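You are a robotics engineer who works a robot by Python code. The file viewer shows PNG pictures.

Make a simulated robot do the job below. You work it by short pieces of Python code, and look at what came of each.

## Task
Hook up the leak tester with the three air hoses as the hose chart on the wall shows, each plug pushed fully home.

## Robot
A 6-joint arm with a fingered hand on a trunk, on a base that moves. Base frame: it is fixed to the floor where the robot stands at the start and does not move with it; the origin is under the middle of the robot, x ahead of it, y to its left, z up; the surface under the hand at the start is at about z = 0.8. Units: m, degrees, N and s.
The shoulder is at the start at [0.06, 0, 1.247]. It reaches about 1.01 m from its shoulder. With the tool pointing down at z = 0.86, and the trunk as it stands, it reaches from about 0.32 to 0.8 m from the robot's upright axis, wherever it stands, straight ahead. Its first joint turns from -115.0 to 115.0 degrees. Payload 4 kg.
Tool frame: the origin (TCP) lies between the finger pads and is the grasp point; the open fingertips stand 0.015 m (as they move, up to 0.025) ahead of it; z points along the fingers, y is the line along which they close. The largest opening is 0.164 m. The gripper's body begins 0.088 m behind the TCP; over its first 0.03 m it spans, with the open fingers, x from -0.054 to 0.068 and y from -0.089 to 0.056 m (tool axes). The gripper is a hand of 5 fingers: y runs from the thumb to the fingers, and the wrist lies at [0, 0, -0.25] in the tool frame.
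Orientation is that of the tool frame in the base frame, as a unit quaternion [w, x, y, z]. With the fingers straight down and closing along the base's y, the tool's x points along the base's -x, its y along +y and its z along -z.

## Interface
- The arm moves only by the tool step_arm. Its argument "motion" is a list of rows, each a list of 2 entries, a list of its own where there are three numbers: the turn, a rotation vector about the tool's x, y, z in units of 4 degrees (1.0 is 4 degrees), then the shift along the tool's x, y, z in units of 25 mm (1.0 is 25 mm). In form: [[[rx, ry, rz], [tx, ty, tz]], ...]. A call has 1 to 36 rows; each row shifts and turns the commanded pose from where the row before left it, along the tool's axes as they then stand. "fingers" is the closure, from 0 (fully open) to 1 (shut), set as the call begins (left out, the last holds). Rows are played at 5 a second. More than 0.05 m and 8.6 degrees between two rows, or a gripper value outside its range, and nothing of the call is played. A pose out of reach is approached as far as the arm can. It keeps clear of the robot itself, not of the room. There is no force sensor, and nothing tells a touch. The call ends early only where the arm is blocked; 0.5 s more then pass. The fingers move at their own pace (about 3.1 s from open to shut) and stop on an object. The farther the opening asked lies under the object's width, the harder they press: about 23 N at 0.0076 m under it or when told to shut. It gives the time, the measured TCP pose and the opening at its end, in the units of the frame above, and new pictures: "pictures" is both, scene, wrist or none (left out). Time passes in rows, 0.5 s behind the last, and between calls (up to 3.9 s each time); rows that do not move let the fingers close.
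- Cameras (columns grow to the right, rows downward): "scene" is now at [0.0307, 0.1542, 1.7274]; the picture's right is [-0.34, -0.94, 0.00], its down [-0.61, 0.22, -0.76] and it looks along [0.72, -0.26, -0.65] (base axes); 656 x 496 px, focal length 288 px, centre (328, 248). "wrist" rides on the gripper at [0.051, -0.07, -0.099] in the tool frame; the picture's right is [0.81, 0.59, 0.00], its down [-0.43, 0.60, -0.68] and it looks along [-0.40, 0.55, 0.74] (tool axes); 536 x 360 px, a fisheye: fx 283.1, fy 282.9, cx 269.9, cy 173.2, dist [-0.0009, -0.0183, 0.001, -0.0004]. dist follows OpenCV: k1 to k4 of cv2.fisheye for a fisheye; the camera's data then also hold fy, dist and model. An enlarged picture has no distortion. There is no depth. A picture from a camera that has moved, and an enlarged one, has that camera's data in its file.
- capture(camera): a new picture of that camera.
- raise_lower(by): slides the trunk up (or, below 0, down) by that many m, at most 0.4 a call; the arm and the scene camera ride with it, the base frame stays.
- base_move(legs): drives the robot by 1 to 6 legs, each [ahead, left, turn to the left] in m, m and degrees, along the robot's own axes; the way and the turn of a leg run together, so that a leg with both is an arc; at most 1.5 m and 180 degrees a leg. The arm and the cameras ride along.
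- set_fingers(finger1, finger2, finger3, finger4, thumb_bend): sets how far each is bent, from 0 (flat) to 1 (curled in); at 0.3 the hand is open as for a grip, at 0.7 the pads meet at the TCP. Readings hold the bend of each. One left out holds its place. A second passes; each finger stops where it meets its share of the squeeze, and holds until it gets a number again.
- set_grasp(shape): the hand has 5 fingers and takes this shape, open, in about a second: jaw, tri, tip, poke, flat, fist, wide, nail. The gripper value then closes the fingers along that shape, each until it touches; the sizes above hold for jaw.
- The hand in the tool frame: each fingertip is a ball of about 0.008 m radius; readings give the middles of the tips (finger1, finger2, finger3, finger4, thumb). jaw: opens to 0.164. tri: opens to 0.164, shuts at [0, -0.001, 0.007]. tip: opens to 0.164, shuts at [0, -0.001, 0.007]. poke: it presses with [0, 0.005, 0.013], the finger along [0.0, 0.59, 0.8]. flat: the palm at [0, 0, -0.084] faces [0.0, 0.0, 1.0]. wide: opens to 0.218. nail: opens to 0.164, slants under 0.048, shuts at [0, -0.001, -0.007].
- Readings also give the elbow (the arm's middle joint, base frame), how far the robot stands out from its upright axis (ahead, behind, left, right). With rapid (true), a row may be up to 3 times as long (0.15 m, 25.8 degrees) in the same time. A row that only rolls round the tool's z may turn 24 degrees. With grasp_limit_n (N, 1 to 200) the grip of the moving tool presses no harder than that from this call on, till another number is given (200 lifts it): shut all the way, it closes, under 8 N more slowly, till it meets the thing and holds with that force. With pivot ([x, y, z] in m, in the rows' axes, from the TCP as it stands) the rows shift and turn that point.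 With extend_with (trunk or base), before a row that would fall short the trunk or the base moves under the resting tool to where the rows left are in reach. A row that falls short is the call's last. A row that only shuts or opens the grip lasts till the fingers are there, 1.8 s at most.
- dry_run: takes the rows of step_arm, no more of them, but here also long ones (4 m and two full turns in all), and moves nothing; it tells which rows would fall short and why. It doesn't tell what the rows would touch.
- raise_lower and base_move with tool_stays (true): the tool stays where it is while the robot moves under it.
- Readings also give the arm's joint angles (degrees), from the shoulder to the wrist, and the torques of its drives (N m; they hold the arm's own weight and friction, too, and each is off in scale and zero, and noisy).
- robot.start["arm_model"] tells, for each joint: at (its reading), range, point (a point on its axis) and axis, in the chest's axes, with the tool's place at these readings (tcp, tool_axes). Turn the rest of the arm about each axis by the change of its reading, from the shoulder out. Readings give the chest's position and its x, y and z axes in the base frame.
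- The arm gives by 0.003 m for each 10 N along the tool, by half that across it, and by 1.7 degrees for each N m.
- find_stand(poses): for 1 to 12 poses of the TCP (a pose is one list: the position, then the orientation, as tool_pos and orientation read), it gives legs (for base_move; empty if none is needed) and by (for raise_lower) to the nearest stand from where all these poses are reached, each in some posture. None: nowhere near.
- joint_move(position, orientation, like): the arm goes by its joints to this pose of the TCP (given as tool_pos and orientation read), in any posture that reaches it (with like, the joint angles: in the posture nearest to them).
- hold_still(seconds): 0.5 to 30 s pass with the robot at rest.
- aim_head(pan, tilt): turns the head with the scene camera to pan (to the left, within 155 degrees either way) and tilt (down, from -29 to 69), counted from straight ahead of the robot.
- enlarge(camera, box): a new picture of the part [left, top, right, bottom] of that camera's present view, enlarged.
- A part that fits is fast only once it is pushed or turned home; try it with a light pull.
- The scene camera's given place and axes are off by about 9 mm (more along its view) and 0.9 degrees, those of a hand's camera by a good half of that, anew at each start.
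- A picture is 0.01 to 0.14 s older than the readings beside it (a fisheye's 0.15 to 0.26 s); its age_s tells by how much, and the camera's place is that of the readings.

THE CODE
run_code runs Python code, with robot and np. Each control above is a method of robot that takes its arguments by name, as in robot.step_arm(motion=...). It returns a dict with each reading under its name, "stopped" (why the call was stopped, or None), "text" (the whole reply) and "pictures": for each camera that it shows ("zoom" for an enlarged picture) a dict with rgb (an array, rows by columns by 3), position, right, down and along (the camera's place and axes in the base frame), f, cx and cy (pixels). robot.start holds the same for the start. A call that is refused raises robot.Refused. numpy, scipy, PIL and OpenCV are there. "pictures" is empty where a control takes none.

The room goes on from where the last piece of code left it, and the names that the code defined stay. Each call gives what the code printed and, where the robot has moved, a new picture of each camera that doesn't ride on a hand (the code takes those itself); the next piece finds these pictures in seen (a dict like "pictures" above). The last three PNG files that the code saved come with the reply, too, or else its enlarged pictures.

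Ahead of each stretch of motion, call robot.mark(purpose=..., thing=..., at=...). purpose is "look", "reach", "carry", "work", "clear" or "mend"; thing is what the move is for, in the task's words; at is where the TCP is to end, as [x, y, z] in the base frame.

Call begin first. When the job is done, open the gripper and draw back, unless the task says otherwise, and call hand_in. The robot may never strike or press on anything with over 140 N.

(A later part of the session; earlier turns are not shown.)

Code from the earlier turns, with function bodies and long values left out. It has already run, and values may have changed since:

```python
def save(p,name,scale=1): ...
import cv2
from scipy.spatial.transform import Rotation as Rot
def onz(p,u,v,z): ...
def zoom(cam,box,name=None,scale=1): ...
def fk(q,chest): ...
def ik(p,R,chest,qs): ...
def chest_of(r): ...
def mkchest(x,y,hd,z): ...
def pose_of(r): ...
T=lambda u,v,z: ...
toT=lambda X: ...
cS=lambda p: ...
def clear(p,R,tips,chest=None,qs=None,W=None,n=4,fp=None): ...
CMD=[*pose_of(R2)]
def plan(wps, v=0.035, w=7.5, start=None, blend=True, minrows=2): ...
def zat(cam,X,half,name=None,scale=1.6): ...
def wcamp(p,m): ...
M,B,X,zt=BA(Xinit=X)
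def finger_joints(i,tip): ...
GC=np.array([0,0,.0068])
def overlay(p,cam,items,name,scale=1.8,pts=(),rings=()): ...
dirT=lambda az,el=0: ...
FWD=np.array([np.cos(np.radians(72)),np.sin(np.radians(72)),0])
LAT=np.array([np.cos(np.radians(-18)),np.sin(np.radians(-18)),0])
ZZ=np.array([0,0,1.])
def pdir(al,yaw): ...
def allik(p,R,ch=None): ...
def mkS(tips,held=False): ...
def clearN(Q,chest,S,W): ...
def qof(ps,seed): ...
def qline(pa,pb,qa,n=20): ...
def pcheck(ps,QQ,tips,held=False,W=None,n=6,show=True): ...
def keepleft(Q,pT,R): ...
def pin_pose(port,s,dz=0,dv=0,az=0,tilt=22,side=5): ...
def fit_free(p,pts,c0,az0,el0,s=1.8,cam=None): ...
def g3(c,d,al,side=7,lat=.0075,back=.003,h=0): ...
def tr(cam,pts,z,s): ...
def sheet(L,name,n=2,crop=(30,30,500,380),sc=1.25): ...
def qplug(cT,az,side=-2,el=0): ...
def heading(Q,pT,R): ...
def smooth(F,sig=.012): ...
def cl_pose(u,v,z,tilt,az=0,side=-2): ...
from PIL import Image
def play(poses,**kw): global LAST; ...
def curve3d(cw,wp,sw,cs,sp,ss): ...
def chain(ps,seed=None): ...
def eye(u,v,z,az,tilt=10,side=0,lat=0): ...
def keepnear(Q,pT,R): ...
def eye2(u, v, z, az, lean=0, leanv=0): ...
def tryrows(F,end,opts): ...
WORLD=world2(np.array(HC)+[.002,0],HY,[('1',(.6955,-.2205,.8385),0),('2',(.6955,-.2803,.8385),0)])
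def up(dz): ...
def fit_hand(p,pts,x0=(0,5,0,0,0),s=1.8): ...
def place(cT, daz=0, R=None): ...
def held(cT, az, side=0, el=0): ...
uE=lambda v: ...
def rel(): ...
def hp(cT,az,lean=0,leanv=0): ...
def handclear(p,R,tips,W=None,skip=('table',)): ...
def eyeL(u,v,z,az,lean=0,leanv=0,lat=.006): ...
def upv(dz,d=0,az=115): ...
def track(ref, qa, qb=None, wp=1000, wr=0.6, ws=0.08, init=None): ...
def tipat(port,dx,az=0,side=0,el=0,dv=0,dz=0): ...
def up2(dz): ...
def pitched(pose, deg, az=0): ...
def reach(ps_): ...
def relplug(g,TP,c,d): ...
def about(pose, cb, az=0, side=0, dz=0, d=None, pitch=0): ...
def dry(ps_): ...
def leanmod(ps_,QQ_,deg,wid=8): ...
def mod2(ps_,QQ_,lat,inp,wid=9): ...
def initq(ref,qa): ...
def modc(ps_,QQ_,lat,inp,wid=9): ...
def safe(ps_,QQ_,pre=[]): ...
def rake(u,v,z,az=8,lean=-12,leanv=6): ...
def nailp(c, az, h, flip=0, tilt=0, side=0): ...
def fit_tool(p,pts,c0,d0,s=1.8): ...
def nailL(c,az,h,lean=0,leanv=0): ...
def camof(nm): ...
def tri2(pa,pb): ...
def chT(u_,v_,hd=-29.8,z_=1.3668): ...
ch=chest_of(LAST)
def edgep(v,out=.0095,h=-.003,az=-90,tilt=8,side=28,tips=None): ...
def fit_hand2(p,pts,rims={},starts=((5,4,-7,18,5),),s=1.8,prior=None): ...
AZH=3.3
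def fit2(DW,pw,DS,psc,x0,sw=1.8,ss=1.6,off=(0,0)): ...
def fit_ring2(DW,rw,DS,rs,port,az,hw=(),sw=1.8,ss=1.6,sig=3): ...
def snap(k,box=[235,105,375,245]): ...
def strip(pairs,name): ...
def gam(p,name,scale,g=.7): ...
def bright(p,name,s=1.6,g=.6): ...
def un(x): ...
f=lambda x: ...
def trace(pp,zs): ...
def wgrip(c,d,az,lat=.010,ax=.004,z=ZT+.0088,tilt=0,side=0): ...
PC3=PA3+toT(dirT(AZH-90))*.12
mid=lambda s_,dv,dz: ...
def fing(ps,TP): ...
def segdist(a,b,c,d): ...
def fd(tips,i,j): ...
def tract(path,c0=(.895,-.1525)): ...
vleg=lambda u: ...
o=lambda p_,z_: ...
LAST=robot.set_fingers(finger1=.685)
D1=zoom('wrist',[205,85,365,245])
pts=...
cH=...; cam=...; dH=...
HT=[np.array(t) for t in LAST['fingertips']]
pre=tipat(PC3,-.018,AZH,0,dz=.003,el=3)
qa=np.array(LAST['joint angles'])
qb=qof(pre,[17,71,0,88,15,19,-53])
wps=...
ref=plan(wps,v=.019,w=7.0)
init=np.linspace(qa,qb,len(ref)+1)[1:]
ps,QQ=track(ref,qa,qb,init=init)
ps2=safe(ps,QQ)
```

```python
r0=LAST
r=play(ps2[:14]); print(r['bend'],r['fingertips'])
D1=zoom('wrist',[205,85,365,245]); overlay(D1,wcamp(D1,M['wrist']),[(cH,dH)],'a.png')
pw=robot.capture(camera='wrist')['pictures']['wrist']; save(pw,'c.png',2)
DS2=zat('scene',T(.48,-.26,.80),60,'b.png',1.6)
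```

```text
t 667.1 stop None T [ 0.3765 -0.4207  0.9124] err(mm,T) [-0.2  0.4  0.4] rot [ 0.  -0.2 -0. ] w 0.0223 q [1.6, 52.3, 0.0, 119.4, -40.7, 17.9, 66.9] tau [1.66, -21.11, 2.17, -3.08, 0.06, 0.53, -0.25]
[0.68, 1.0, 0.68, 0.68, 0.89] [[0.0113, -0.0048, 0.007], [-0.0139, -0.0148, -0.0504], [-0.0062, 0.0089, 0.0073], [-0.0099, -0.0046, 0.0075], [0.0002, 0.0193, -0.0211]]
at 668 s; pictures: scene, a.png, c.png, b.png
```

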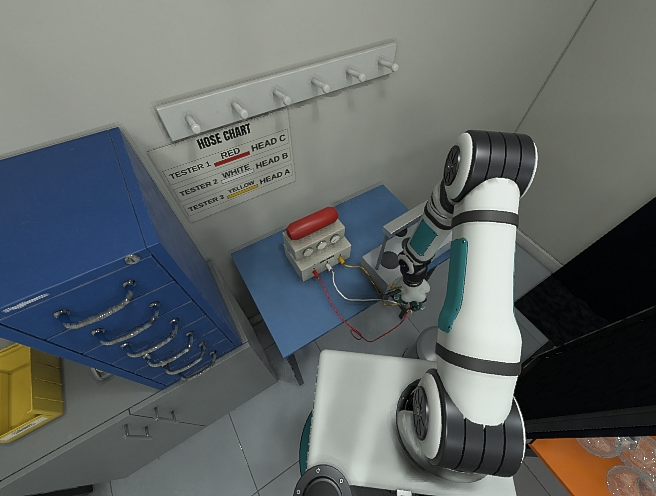

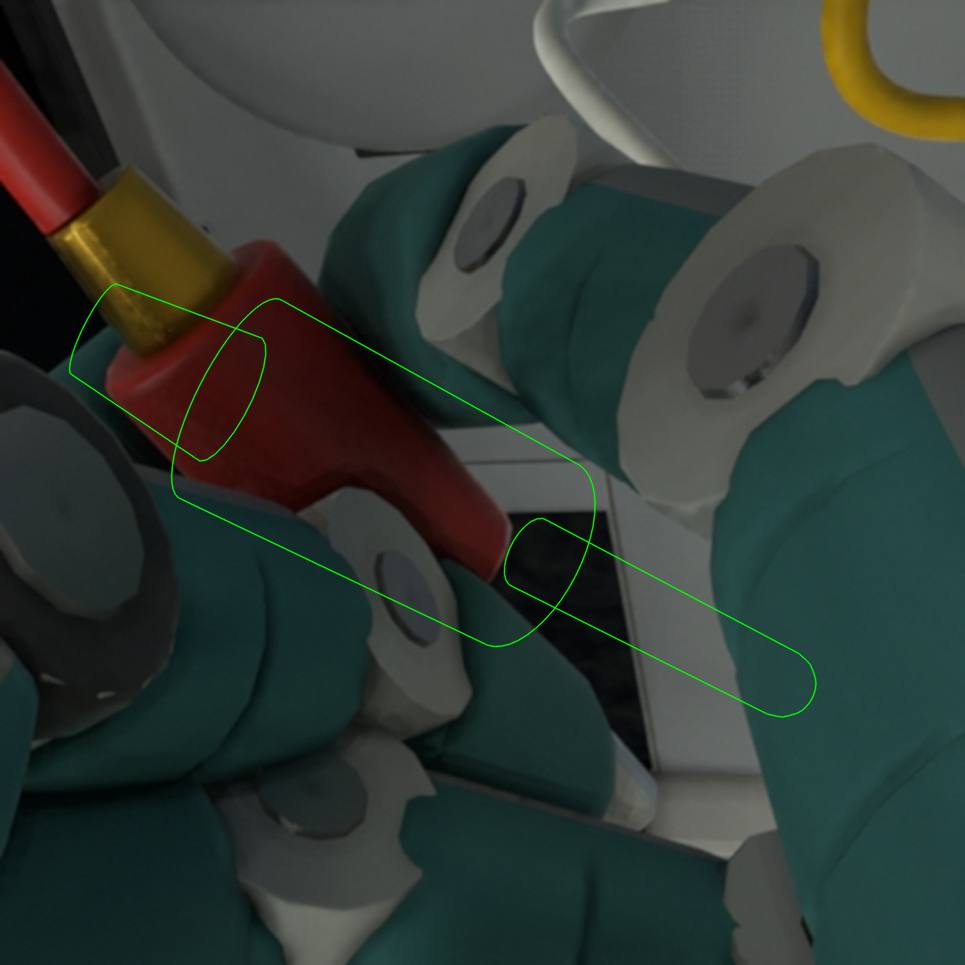

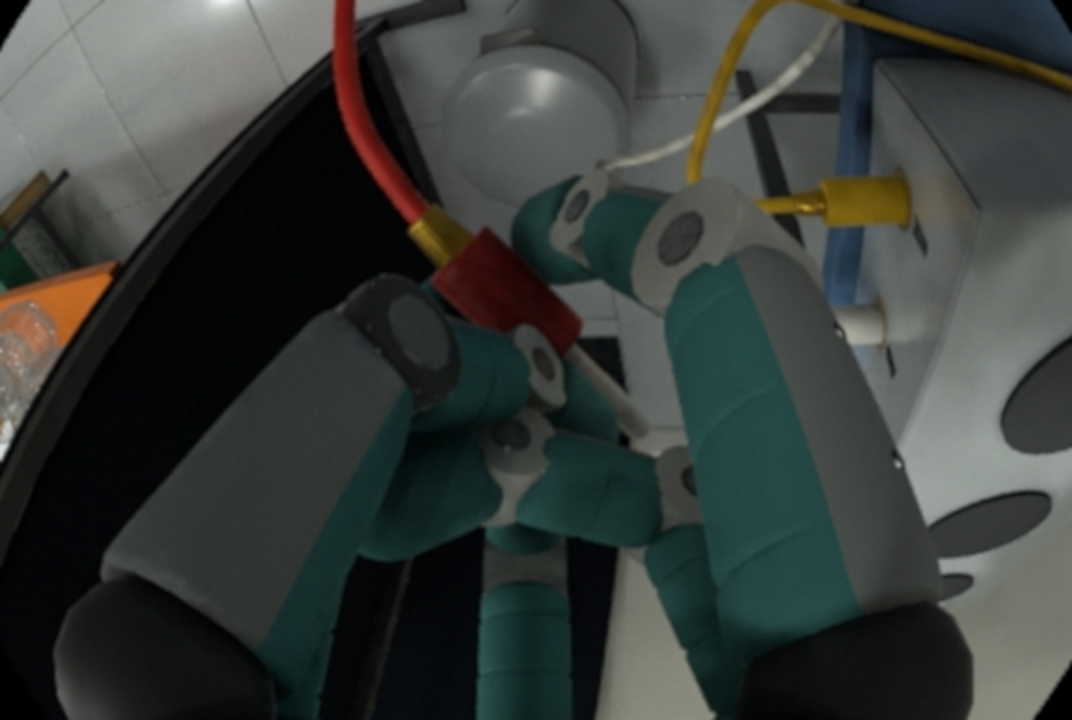

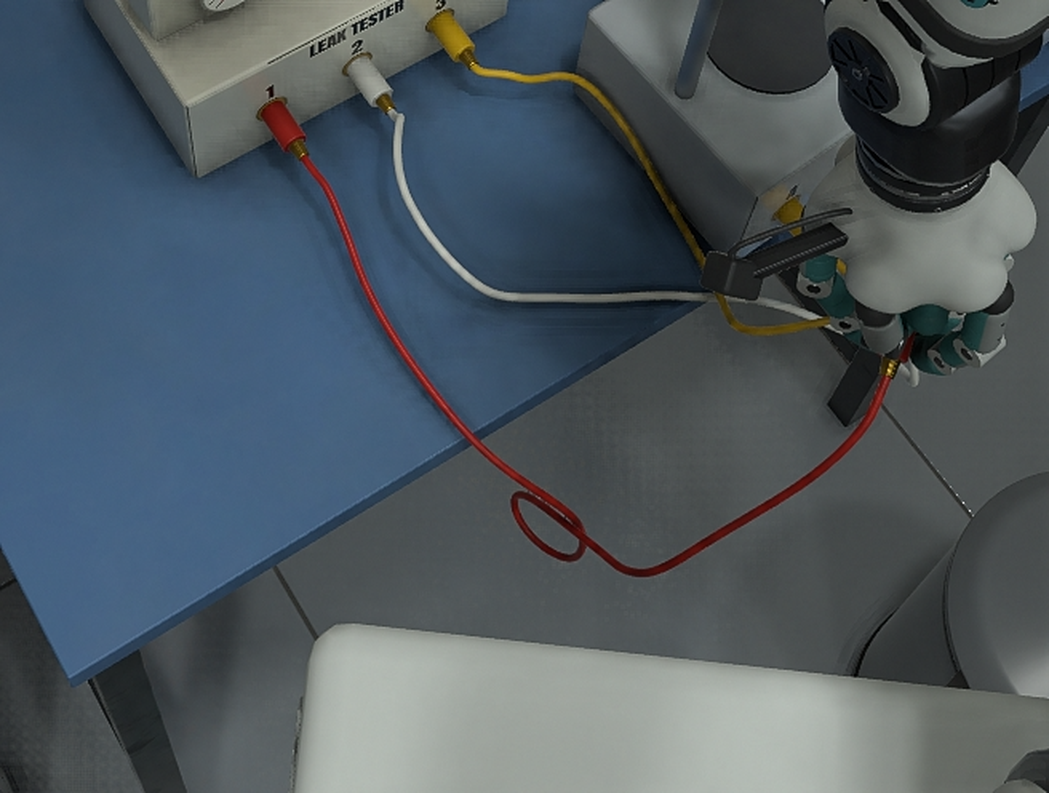

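```python
D1=zoom('wrist',[185,85,345,245]); gam(D1,'a.png',1.8)
DS=zat('scene',CMD[0],14); gam(DS,'b.png',1.6,.6)
```

```text
at 668 s; pictures: a.png, b.png
```

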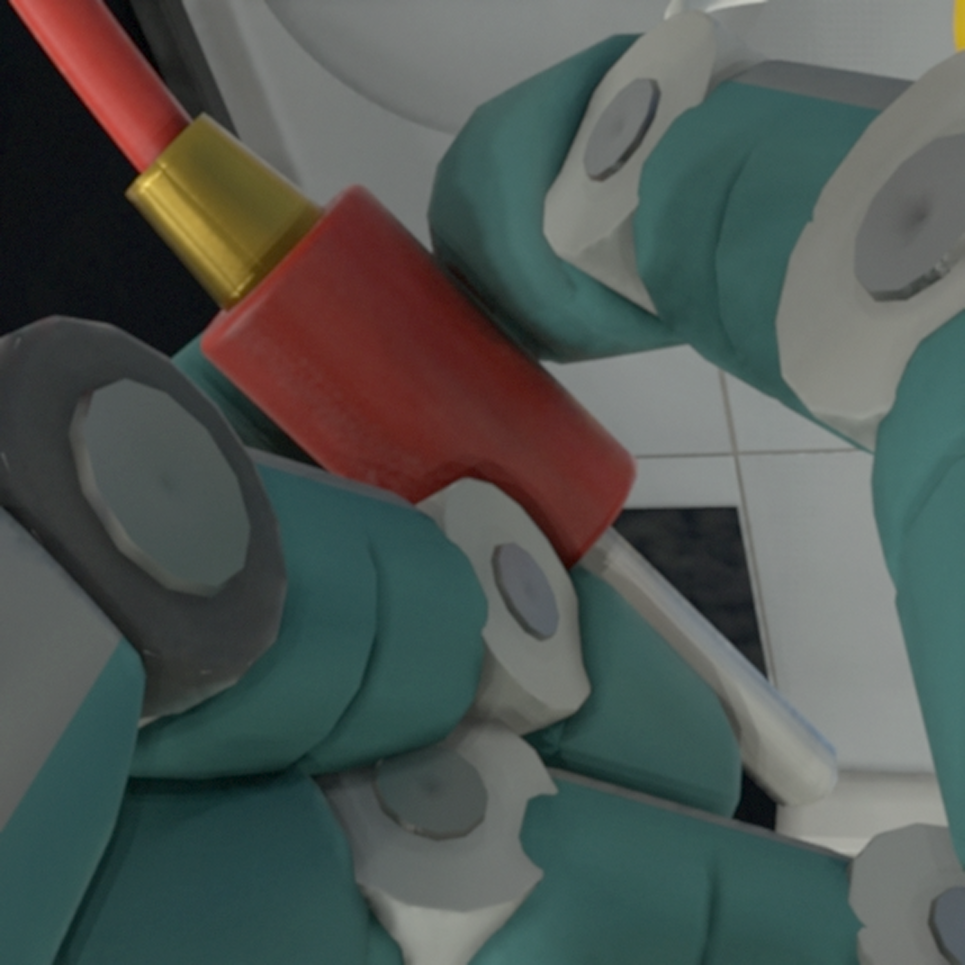

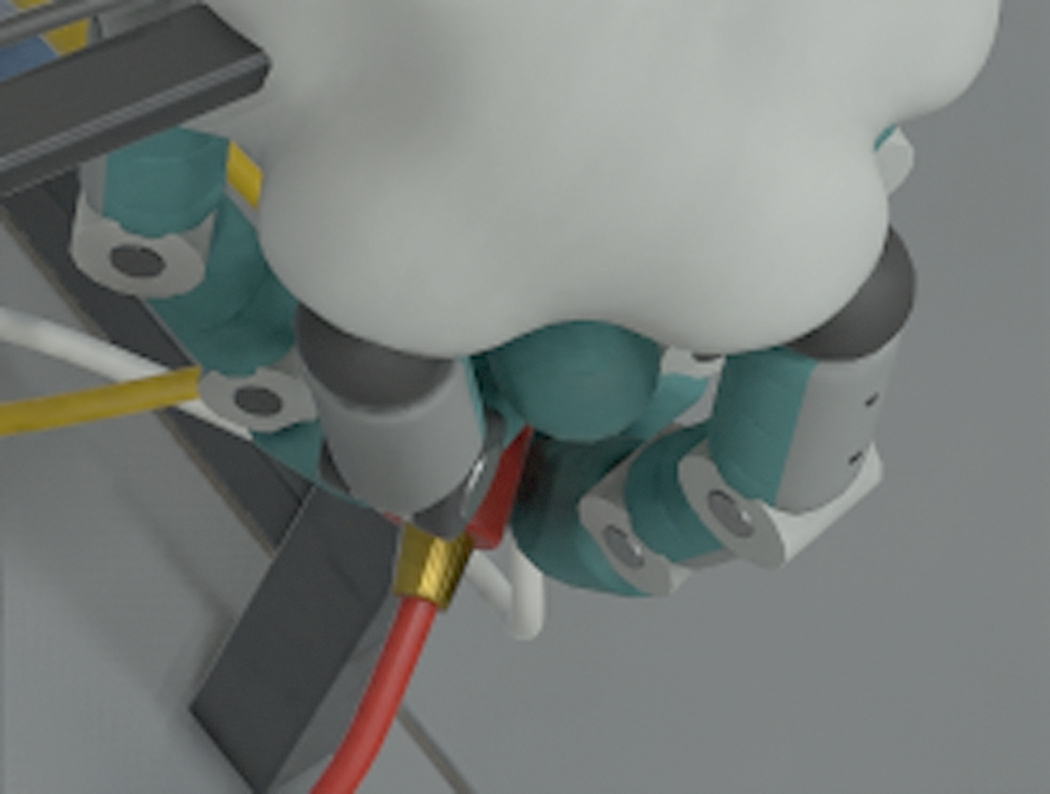

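```python
pts=dict(bar=[(358,185),(400,227),(470,295),(560,385),(630,457),(636,475),(625,505),(600,540),(575,566),(203,345),(260,402),(320,463),(215,322),(335,202)],pin=[(615,530),(700,614),(770,685),(830,748),(837,775),(815,800),(785,805),(750,778)],fer=[(205,115),(260,159),(318,203),(127,190),(170,243),(215,298)])
def contacts():
    for i in(0,2,3,4):
        J=finger_joints(i,LAST['fingertips'][i]); best=[]
        for a_,b_ in zip(J[1:],J[2:]):
            ss=np.linspace(0,1,21); Pp=a_+np.outer(ss,b_-a_)-cH; ax=np.clip(Pp@dH,-.0135,.0135); dd=np.linalg.norm(Pp-np.outer(ax,dH),axis=1); best.append((float(round(dd.min()*1000,1)),float(round(ss[dd.argmin()],2)),float(round((Pp@dH)[dd.argmin()]*1000,1))))
        print(i,best)
cH,dH,cam=fit_hand2(D1,pts,dict(fbase=[(280,258),(240,298)],fend=[(165,152)]),starts=[(-2,4,-10,-10,-15),(-2,4,-10,0,-20)]); rel(); contacts(); overlay(D1,cam,[(cH,dH)],'a.png')
overlay(DS,cS(DS),[(CMD[0]+CMD[1]@cH,CMD[1]@dH)],'b.png',scale=1.6)
print(toT(CMD[0]+CMD[1]@cH),toT(CMD[1]@dH))
```

```text
[ -8.1   6.6 -10.5 -13.7  -8.6] cost 12.3
[ -8.1   6.6 -10.5 -13.7  -8.6] cost 12.3
maxres 2.7
0 axial 3.4 lat 6.1 out 11.5 dist 13.6
2 axial 13.7 lat -13.2 out 14.2 dist 19.5
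3 axial 0.2 lat -14.6 out 11.2 dist 18.4
4 axial 31.4 lat -7.7 out -10.1 dist 13.2
0 [(21.9, 1.0, 5.4), (12.9, 0.8, 3.8)]
2 [(27.0, 1.0, 27.5), (19.2, 0.85, 15.8)]
3 [(27.9, 1.0, -1.8), (18.4, 0.95, 0.1)]
4 [(18.7, 1.0, 11.1), (17.1, 0.35, 18.2)]
[ 0.377  -0.4103  0.9147] [ 0.5703 -0.7974  0.1975]
at 668 s; pictures: a.png, b.png
```

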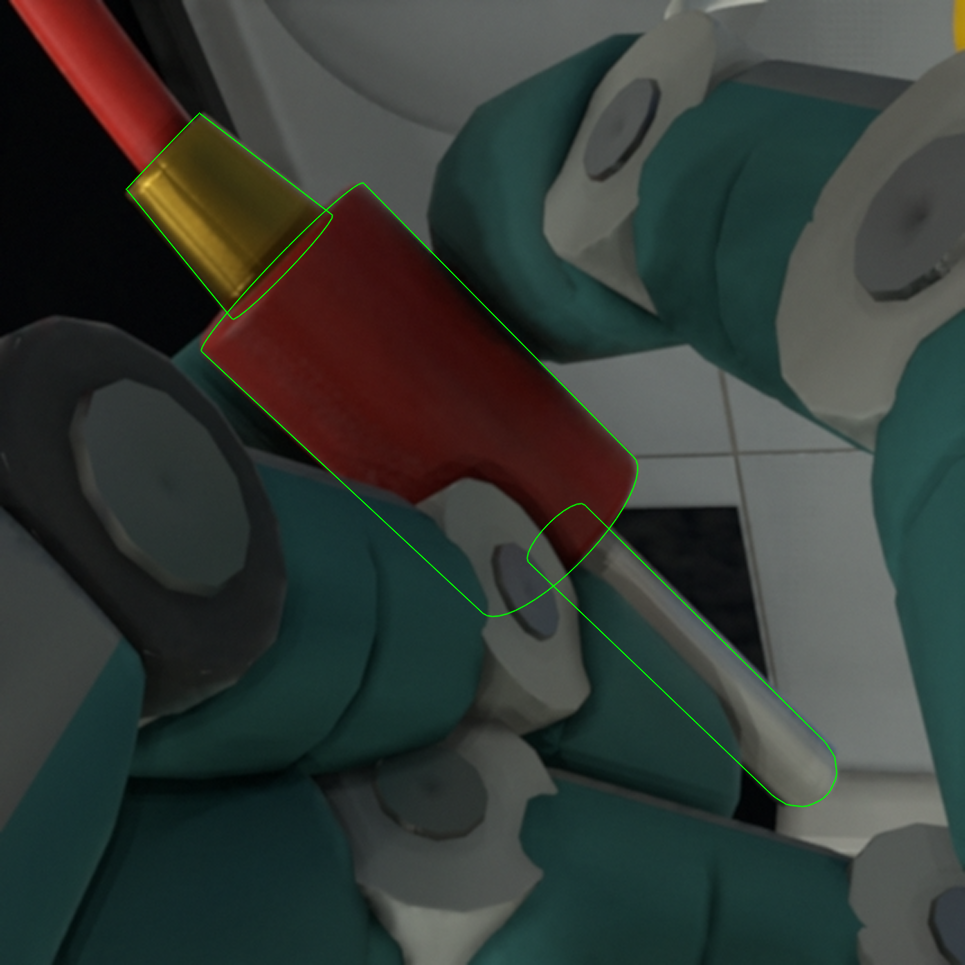

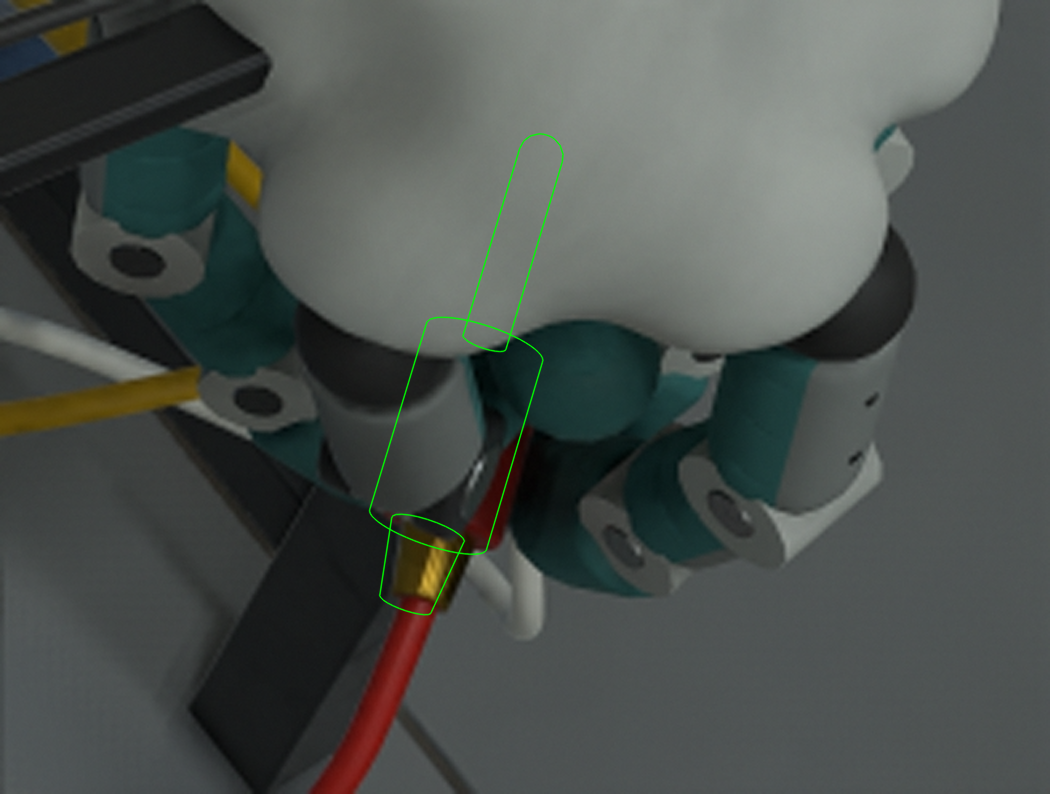

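```python
HT=[np.array(t) for t in LAST['fingertips']]
print(toT(CMD[1][:,2]))
W1=eye(.445,-.35,.905,-58,tilt=-18,side=-8,lat=.006); W2=eye(.53,-.245,.885,-70,tilt=-20,side=0,lat=.006)
ps=plan([W1,W2],v=.018,w=5); QQ=chain(ps); ok=pcheck(ps,QQ,HT,held=True,n=8); print(QQ[::2].round(0))
```

```text
[-0.205  -0.0944 -0.9742]
15 rows [('wrist/bar', (-10, 7)), ('wrist/postL', (5, 7)), ('wrist/padA', (32, 6)), ('plug/head', (43, 5)), ('f3/table', (74, 14)), ('f3/plugA', (77, 2)), ('f2/discA', (94, 5)), ('plug/plugB', (106, 0))]
qmin [-15.  53.   0. 103. -36.  19.  40.] qmax [  1.  61.   0. 118.  27.  36.  64.]
[[0.38, -0.417, 0.912], [0.414, -0.383, 0.912], [0.45, -0.345, 0.91], [0.482, -0.304, 0.902], [0.514, -0.263, 0.894]]
every row is in reach
[[  1.  53.   0. 118. -36.  19.  64.]
 [ -1.  54.   0. 114. -18.  25.  52.]
 [ -3.  56.   0. 109.  -5.  32.  45.]
 [ -5.  58.   0. 106.   3.  36.  43.]
 [ -8.  58.   0. 105.  10.  35.  42.]
 [-11.  59.   0. 104.  17.  34.  42.]
 [-13.  60.   0. 104.  24.  33.  40.]
 [-15.  61.   0. 103.  27.  33.  40.]]
at 668 s; pictures: scene
```

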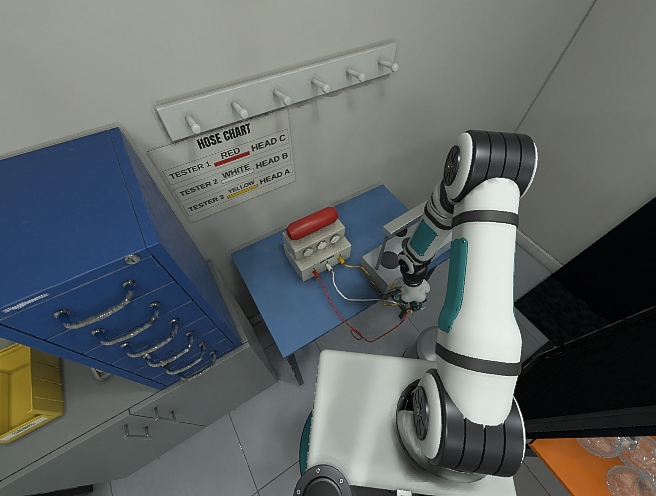

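```python
W1=eye(.405,-.33,.905,-65,tilt=-15,side=-7,lat=.006); W2=eye(.465,-.24,.89,-78,tilt=-18,side=-6,lat=.006); W3=eye(.535,-.185,.878,-80,tilt=-18,side=0,lat=.006)
ps=plan([W1,W2,W3],v=.02,w=5); QQ=chain(ps); ok=pcheck(ps,QQ,HT,held=True,n=5); print(QQ[::2].round(0))
def minclear(ps,QQ,tips,held=False,skip=('table',)):
    W={k:v for k,v in WORLD.items() if k not in skip}; return clearN(QQ,chest_of(LAST),mkS(tips,held),W)[0].min()
if ok and minclear(ps,QQ,HT,True)>.02 and np.abs(QQ[:,5]).min()>7:
    robot.mark(purpose='mend',thing='red hose, free plug: back over the table to grip it again',at=W3[0].tolist())
    r=play(ps); print(r['bend'],r['fingertips'])
    D1=zoom('wrist',[185,85,345,245]); overlay(D1,wcamp(D1,M['wrist']),[(cH,dH)],'a.png')
    pw=robot.capture(camera='wrist')['pictures']['wrist']; save(pw,'c.png',2)
    DS2=zat('scene',T(.50,-.16,.80),60,'b.png',1.6)
```

```text
17 rows [('wrist/bar', (46, 7)), ('wrist/postL', (59, 7)), ('f3/table', (68, 16)), ('f1/head', (78, 1)), ('wrist/padA', (80, 5))]
qmin [-22.  53.   0. 109. -37.  19.  43.] qmax [  1.  60.   0. 119.  41.  27.  65.]
[[0.378, -0.415, 0.912], [0.392, -0.365, 0.912], [0.415, -0.313, 0.909], [0.446, -0.265, 0.901], [0.485, -0.224, 0.893], [0.525, -0.192, 0.885]]
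every row is in reach
[[  1.  53.   0. 119. -37.  19.  65.]
 [ -1.  53.   0. 118. -18.  21.  54.]
 [ -2.  53.   0. 117.  -1.  25.  47.]
 [ -5.  54.   0. 116.   9.  26.  46.]
 [ -9.  56.   0. 115.  16.  27.  48.]
 [-13.  57.   0. 114.  24.  27.  49.]
 [-17.  58.   0. 112.  31.  26.  47.]
 [-20.  59.   0. 110.  38.  26.  44.]
 [-22.  60.   0. 109.  41.  25.  43.]]
t 672.1 stop None T [ 0.5287 -0.1884  0.8854] err(mm,T) [-0.7 -0.3  0.9] rot [-0.1  0.1 -0.1] w 0.0194 q [-22.0, 59.4, 0.0, 109.2, 40.9, 24.9, 43.0] tau [1.68, -22.3, 2.03, -3.65, 0.3, 0.55, -0.32]
[0.68, 1.0, 0.69, 0.68, 0.89] [[0.0106, -0.0041, 0.0063], [-0.0134, -0.0157, -0.0483], [-0.0053, 0.0073, 0.0059], [-0.011, -0.0044, 0.0089], [0.0002, 0.0171, -0.0183]]
at 674 s; pictures: scene, a.png, c.png, b.png
```

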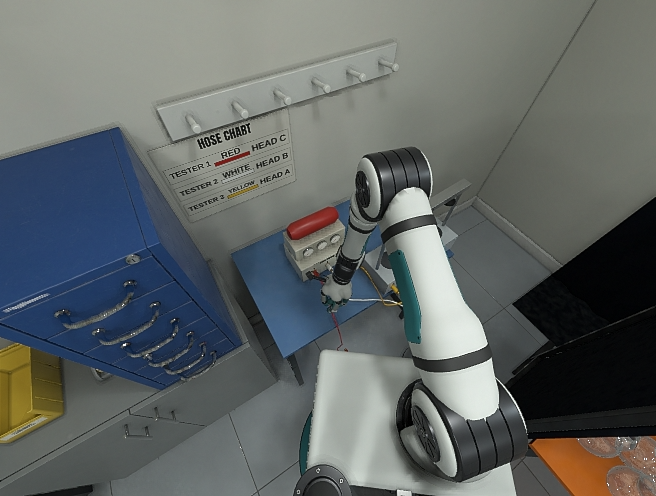

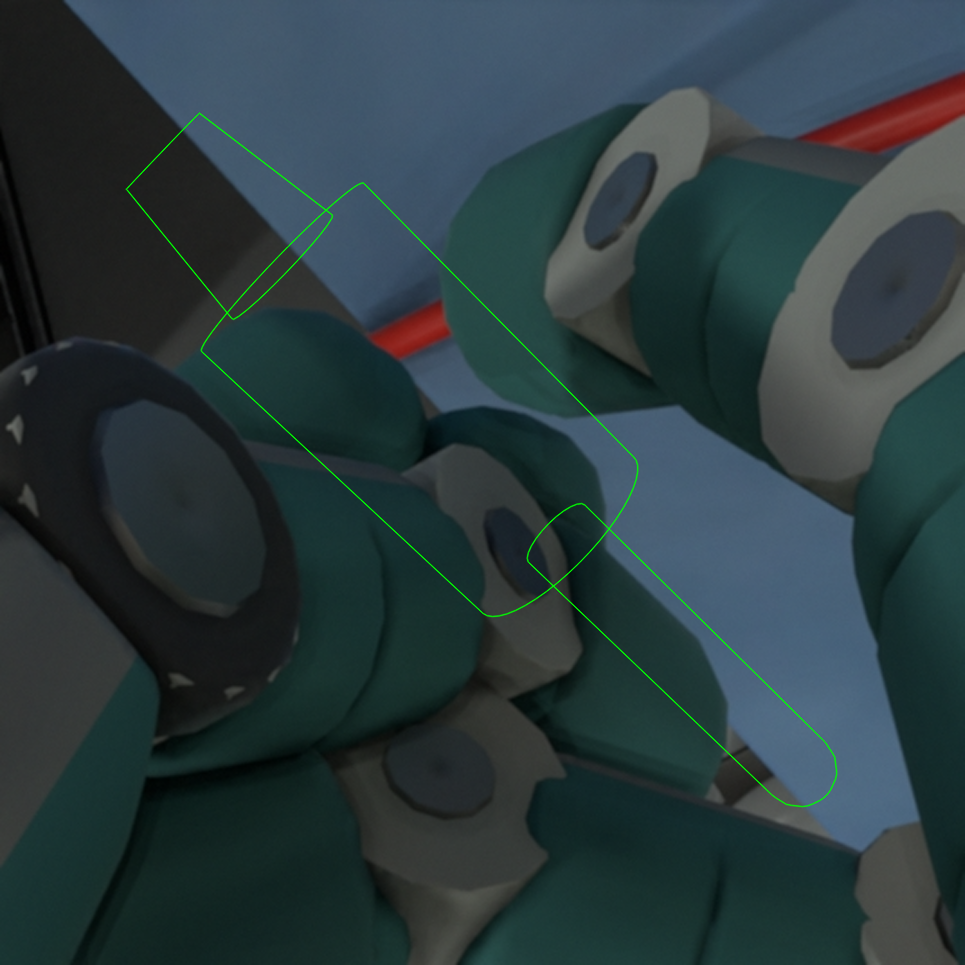

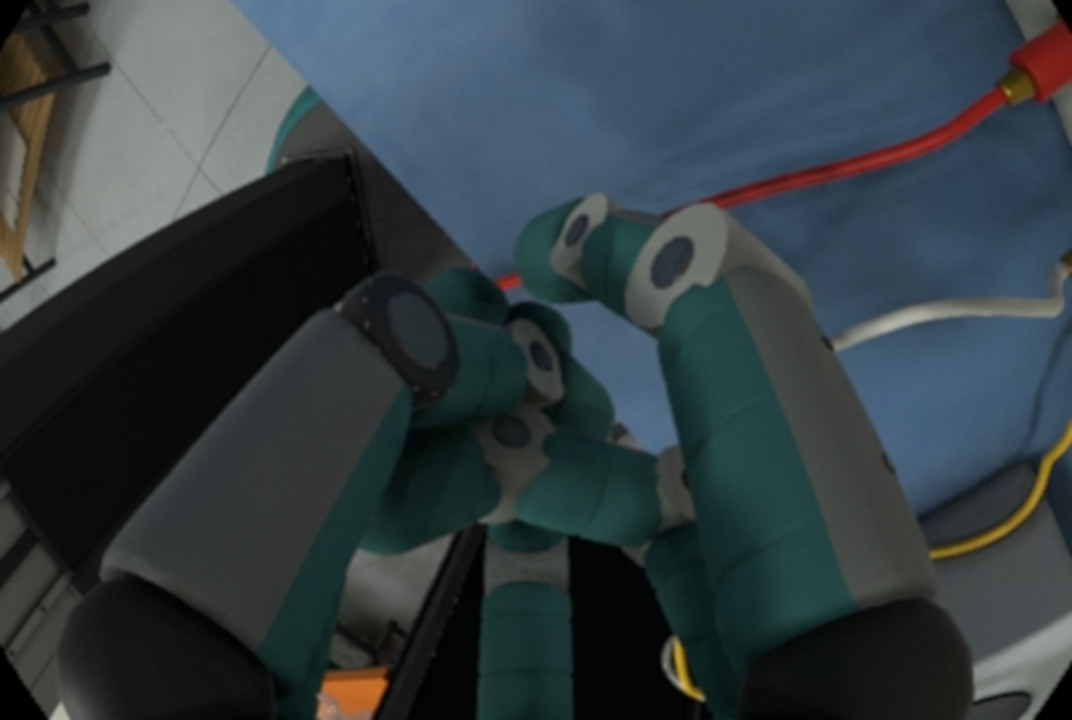

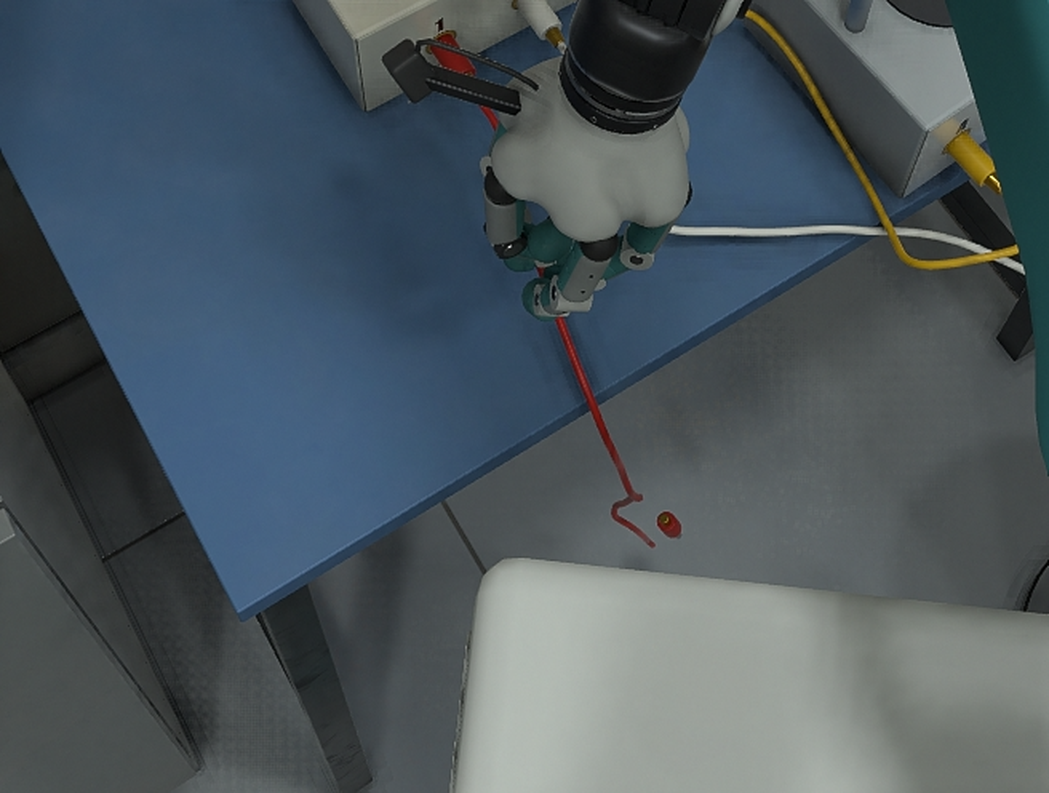

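```python
LAST=robot.hold_still(seconds=3)
PS=robot.capture(camera='scene')['pictures']['scene']
DS2=zoom('scene',[310,295,390,355],'b.png',1.6)
pw=robot.capture(camera='wrist')['pictures']['wrist']; save(pw,'c.png',2)
print(LAST['robot x, y, heading'],LAST['stands out'],LAST['trunk travel left (down, up)'],toT(LAST['chest position']),toT(PS['position']))
```

```text
[0.0814, -0.097, -29.5] [0.528, 0.334, 0.308, 0.32] [-0.895, 0.095] [ 0.0705 -0.1072  1.3672] [0.2052 0.0333 1.8249]
at 682 s; pictures: scene, b.png, c.png
```

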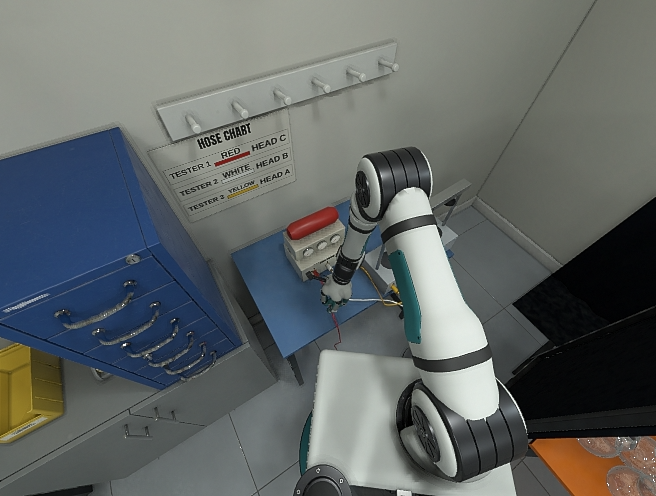

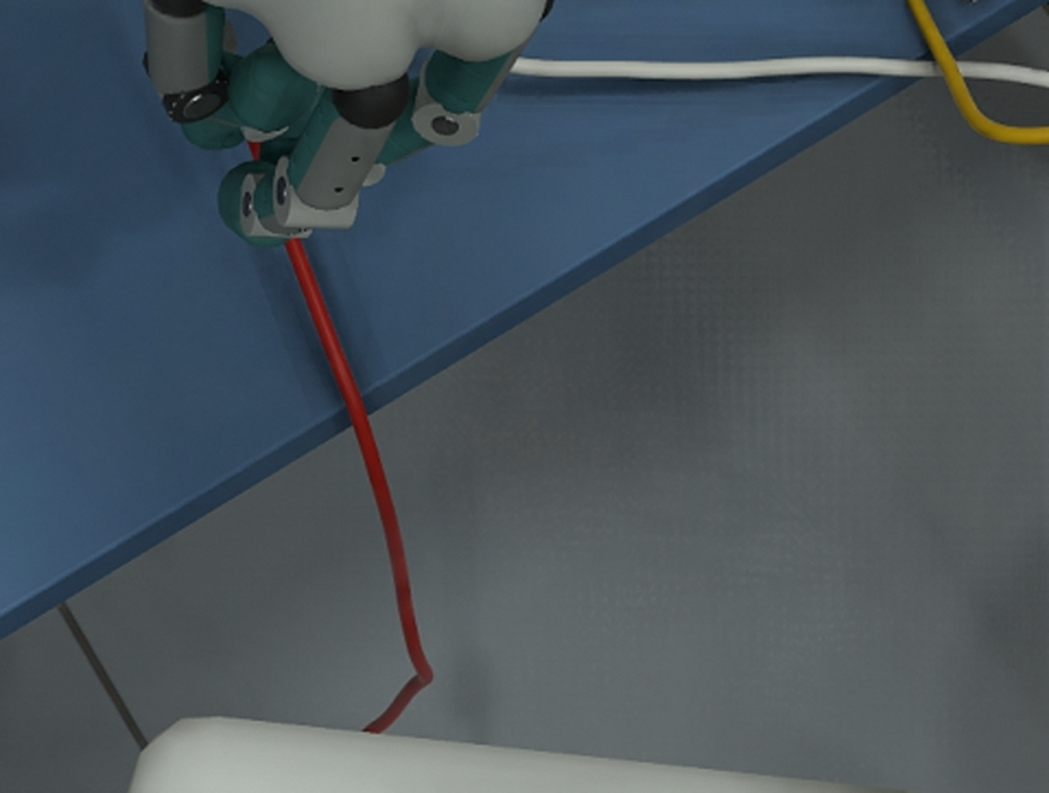

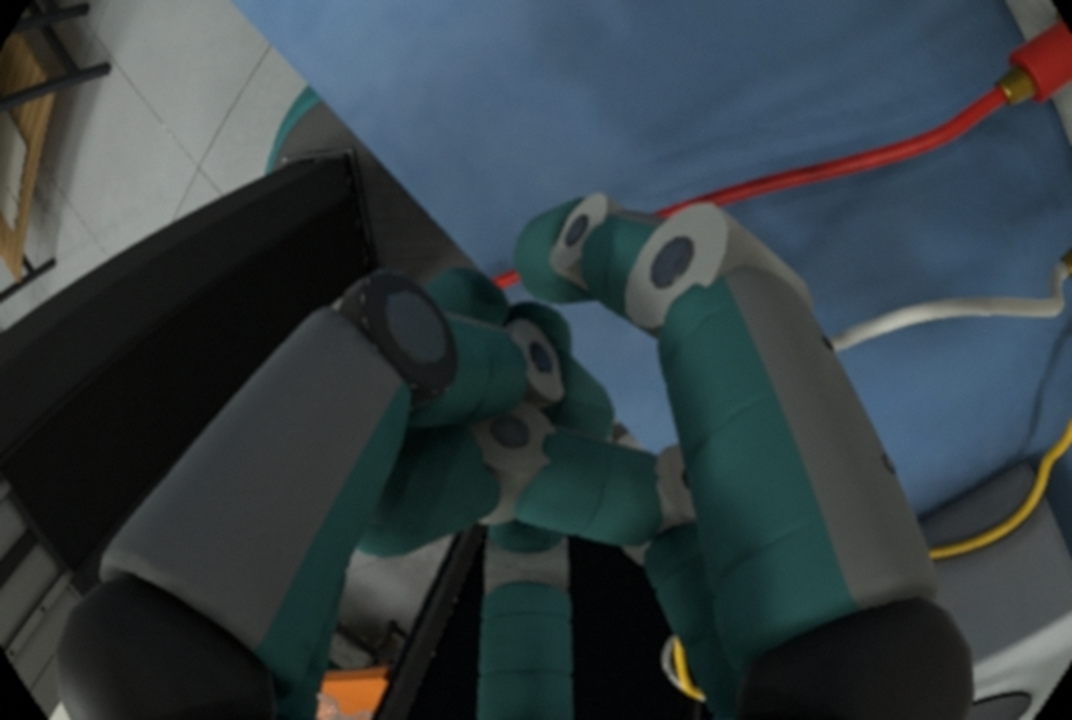

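```python
print(robot.start['arm_model']['range'])
cs=cS(PS)
for px in[(320,352),(417,358),(310,440)]:
    print(px,[toT(onz(cs,*px,z_))[:2].round(3).tolist() for z_ in(1.15,1.25)])
def hang(c,azf,pitch=15,fwd=.001,lat=.0045,dep=.004,d=None):
    # hand pose for a hanging plug: barrel centre c (table), fingers pointing along azimuth azf
    d=np.array([0,0,-1.]) if d is None else d
    n=dirT(azf); n=n-d*(n@d); n/=np.linalg.norm(n)
    dh=pdir(pitch,4); nh=ZZ-dh*(ZZ@dh); nh/=np.linalg.norm(nh)
    R=np.c_[d,n,np.cross(d,n)]@np.c_[dh,nh,np.cross(dh,nh)].T
    return (T(*c)-R@(GC+FWD*fwd+LAT*lat-ZZ*dep),R)
def quat(R): x_,y_,z_,w_=Rot.from_matrix(R).as_quat(); return [w_,x_,y_,z_]
for azf in(20,40,60,80,-60,-90):
    g=hang((.44,-.18,.34),azf)
    try: t=robot.find_stand(poses=[g[0].tolist()+quat(g[1])])['text']
    except Exception as e: t=str(e)
    print(azf,toT(g[0]-g[1][:,2]*.25).round(2),t[:200])
```

```text
[[-112.0, 112.0], [-18.0, 155.0], [0.0, 0.0], [2.0, 147.0], [-164.0, 164.0], [-81.0, 81.0], [-172.0, 172.0]]
(320, 352) [[0.351, -0.045], [0.329, -0.032]]
(417, 358) [[0.224, -0.225], [0.221, -0.186]]
(310, 440) [[0.218, 0.058], [0.215, 0.056]]
20 [ 0.21 -0.26  0.41] legs: [[0.0, 0.075, 0.0]]
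by: -0.4
40 [ 0.25 -0.33  0.41] legs: []
by: -0.4
60 [ 0.31 -0.39  0.41] legs: []
by: -0.5
80 [ 0.39 -0.42  0.41] legs: []
by: -0.5
-60 [0.32 0.03 0.41] legs: []
by: -0.5
-90 [0.44 0.06 0.41] legs: []
by: -0.5
at 687 s; pictures: scene
```

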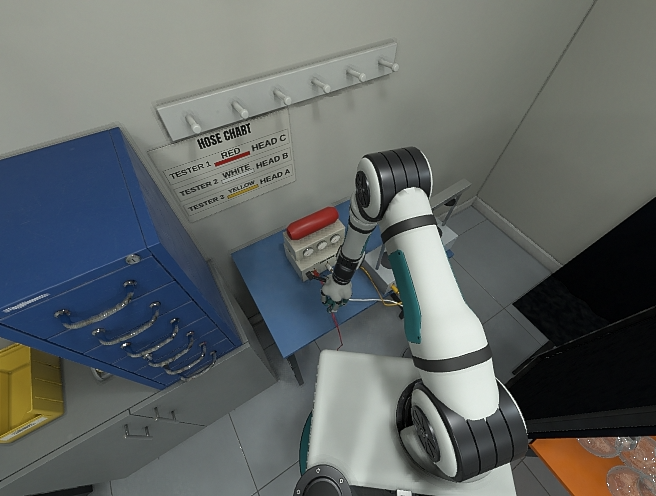

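```python
W2_=dict(WORLD)
W2_['yl1']=('cap',np.array([.47,-.385,.82]),np.array([.405,-.40,.82]),.005); W2_['yl2']=('cap',np.array([.405,-.40,.82]),np.array([.41,-.45,.835]),.005)
W2_['wh1']=('cap',np.array([.48,-.35,.80]),np.array([.37,-.47,.72]),.02); W2_['wh2']=('cap',np.array([.37,-.47,.72]),np.array([.41,-.505,.83]),.02)
W2_['bin']=('cyl',np.array([.221,-.665]),.125,0,.5); W2_['legL']=('box',np.array([.49,-.03,0]),np.array([.54,.02,.77])); W2_['post']=('cyl',np.array([-.11,-.546]),.03,0,1.8)
W2_['apron']=('box',np.array([.49,-.78,.70]),np.array([.96,.02,.77]))
def chT(u_,v_,z_,hd=-29.5):
    b=T(u_,v_,0); return mkchest(b[0],b[1],hd,z_)
print(ch[0],chT(.0705,-.1072,1.3672)[0])
def allik2(p,R,c_h):
    out=[]
    for q2_,q4_ in((110,60),(130,30),(80,100)):
      for q5_ in(-120,-40,40,120):
        for q6_ in(-50,50):
            for q7_ in(-120,0,120):
                q,e=ik(p,R,c_h,[0,q2_,0,q4_,q5_,q6_,q7_])
                if e<2e-4 and not any(np.abs(q-o).max()<2 for o in out): out.append(q)
    return out
for base_ in[(.0705,-.1072),(0,-.04)]:
  for azf in(25,45,65):
    for zc in(.95,.85):
        g=hang((.44,-.18,.35),azf); c_h=chT(*base_,zc); S_=allik2(*g,c_h)
        for q_ in S_:
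            _,_,pts_,_=fk(q_,c_h); print(base_,azf,zc,q_.round(0),'elbow',toT(pts_[3]).round(2),clear(*g,HT,c_h,q_,W=W2_,n=2)[2])
        if not S_: print(base_,azf,zc,'none')
```

```text
[ 0.0846 -0.0972  1.3662] [ 0.0845 -0.0966  1.3672]
(0.0705, -0.1072) 25 0.95 none
(0.0705, -0.1072) 25 0.85 none
(0.0705, -0.1072) 45 0.95 [ 17. 106.   0.  90.  85.  73.   5.] elbow [ 0.31 -0.41  0.82] [('elbow/wh1', -1), ('elbow/wh2', 0)]
(0.0705, -0.1072) 45 0.85 [ 17.  90.   0. 109.  86.  73.   2.] elbow [ 0.32 -0.43  0.81] [('elbow/wh1', -21), ('elbow/wh2', -20)]
(0.0705, -0.1072) 65 0.95 [  13.  105.    0.   80. -114.  -73. -163.] elbow [ 0.33 -0.4   0.82] [('elbow/wh1', -21), ('fore/wh1', -12)]
(0.0705, -0.1072) 65 0.95 [ 13. 105.   0.  80.  66.  73.  17.] elbow [ 0.33 -0.4   0.82] [('elbow/wh1', -21), ('fore/wh1', -12)]
(0.0705, -0.1072) 65 0.85 [  12.   88.    0.  100. -113.  -72. -166.] elbow [ 0.34 -0.41  0.82] [('elbow/wh1', -39), ('elbow/wh2', -28)]
(0.0705, -0.1072) 65 0.85 [ 12.  88.   0. 100.  67.  72.  14.] elbow [ 0.34 -0.41  0.82] [('elbow/wh1', -39), ('elbow/wh2', -28)]
(0, -0.04) 25 0.95 [ 13. 106.   0.  89. 108.  79.   8.] elbow [ 0.26 -0.33  0.82] [('elbow/yl1', 79), ('elbow/yl2', 79)]
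(0, -0.04) 25 0.85 [ 13.  90.   0. 108. 109.  80.   5.] elbow [ 0.27 -0.35  0.81] [('elbow/yl1', 57), ('elbow/yl2', 57)]
(0, -0.04) 45 0.95 [  14.  105.    0.   78.  -96.  -75. -161.] elbow [ 0.25 -0.34  0.82] [('fore/wh1', 73), ('fore/wh2', 73)]
(0, -0.04) 45 0.95 [ 14. 105.   0.  78.  84.  75.  19.] elbow [ 0.25 -0.34  0.82] [('fore/wh1', 73), ('fore/wh2', 73)]
(0, -0.04) 45 0.85 [  14.   88.    0.   98.  -95.  -74. -164.] elbow [ 0.27 -0.35  0.82] [('elbow/wh1', 55), ('elbow/wh2', 58)]
(0, -0.04) 45 0.85 [14. 88.  0. 98. 85. 74. 16.] elbow [ 0.27 -0.35  0.82] [('elbow/wh1', 55), ('elbow/wh2', 58)]
(0, -0.04) 65 0.95 [  11.  107.    0.   63. -116.  -79. -149.] elbow [ 0.26 -0.32  0.81] [('fore/wh1', 53), ('fore/wh2', 54)]
(0, -0.04) 65 0.95 [ 11. 107.   0.  63.  64.  79.  31.] elbow [ 0.26 -0.32  0.81] [('fore/wh1', 53), ('fore/wh2', 54)]
(0, -0.04) 65 0.85 [  11.   89.    0.   85. -115.  -77. -153.] elbow [ 0.28 -0.34  0.81] [('fore/wh1', 34), ('fore/wh2', 35)]
(0, -0.04) 65 0.85 [11. 89.  0. 85. 65. 77. 28.] elbow [ 0.28 -0.34  0.81] [('fore/wh1', 34), ('fore/wh2', 35)]
at 687 s; pictures: none, as the robot has not moved
```

```python
robot.mark(purpose='mend',thing='red hose, free plug: take it where it dangles',at=T(.44,-.18,.36).tolist())
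r=robot.base_move(legs=[[-.10,.01,0]]); LAST=r; print(r['stopped'],r['robot x, y, heading'],toT(r['chest position']),r['time'])
CMD[:]=pose_of(LAST); ch=chest_of(LAST); print(toT(CMD[0]),LAST['joint angles'])
PS=r['pictures']['scene']
DS2=zat('scene',T(.44,-.18,.5),30,'b.png',1.6)
pw=robot.capture(camera='wrist')['pictures']['wrist']; save(pw,'c.png',2)
```

```text
None [0.0046, -0.0397, -30.1] [-0.0007 -0.0388  1.3676] 688.7
[ 0.4558 -0.1204  0.8848] [-21.9, 59.4, 0.0, 109.2, 41.1, 24.9, 42.8]
at 690 s; pictures: scene, b.png, c.png
```

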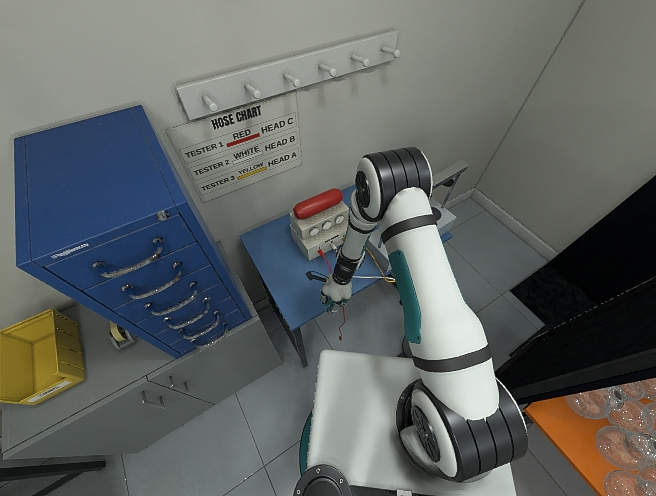

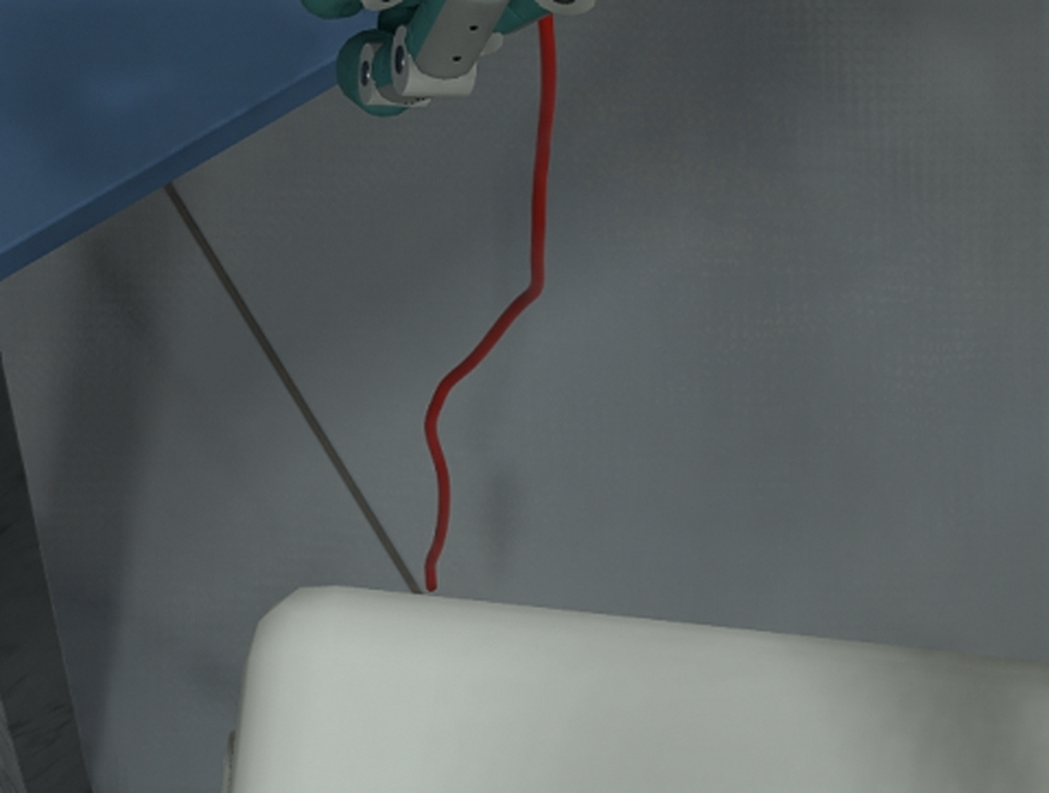

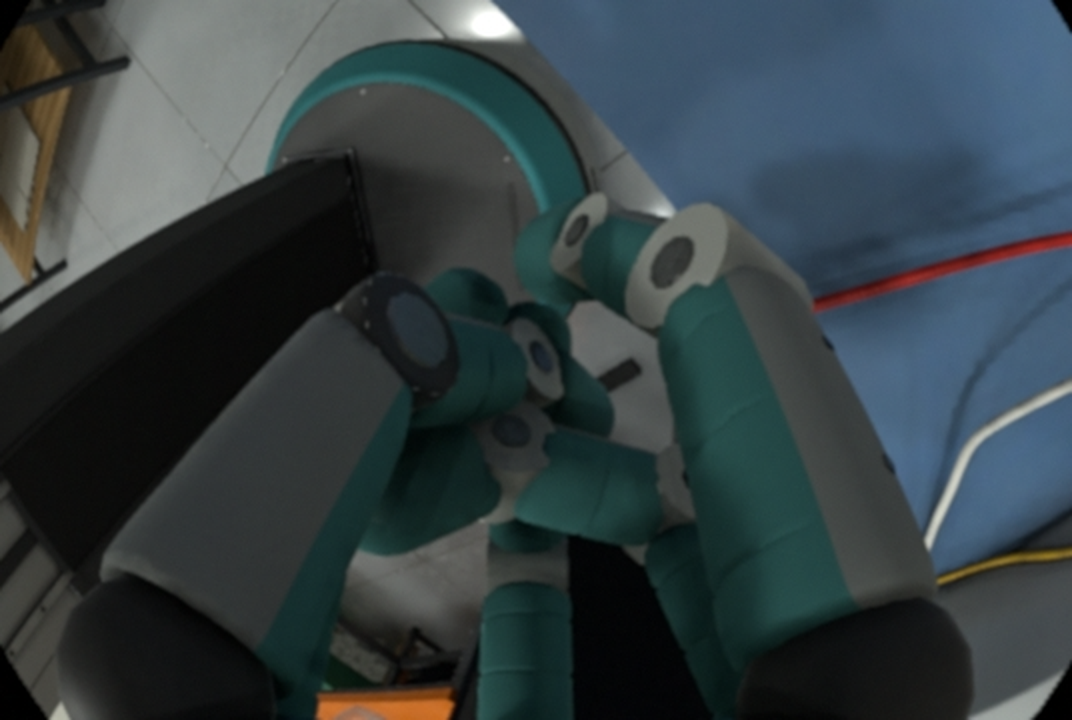

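```python
ims=[];ts=[]
for i in range(12):
    z_=robot.enlarge(camera='scene',box=[305,300,375,353]); p=z_['pictures']['zoom']; ims.append(p); ts.append(z_.get('taken'))
print(ts, z_['text'][:300])
tile=[cv2.resize(np.asarray(p['rgb']).astype(np.uint8),(328,248),interpolation=cv2.INTER_AREA) for p in ims]
im=np.concatenate([np.concatenate(tile[k*4:k*4+4],1) for k in range(3)],0); Image.fromarray((255*(im/255.)**.7).astype(np.uint8)).save('a.png')
```

```text
[None, None, None, None, None, None, None, None, None, None, None, None] 9.36 times; it has an f, cx and cy of its own
at 695 s; pictures: a.png
```

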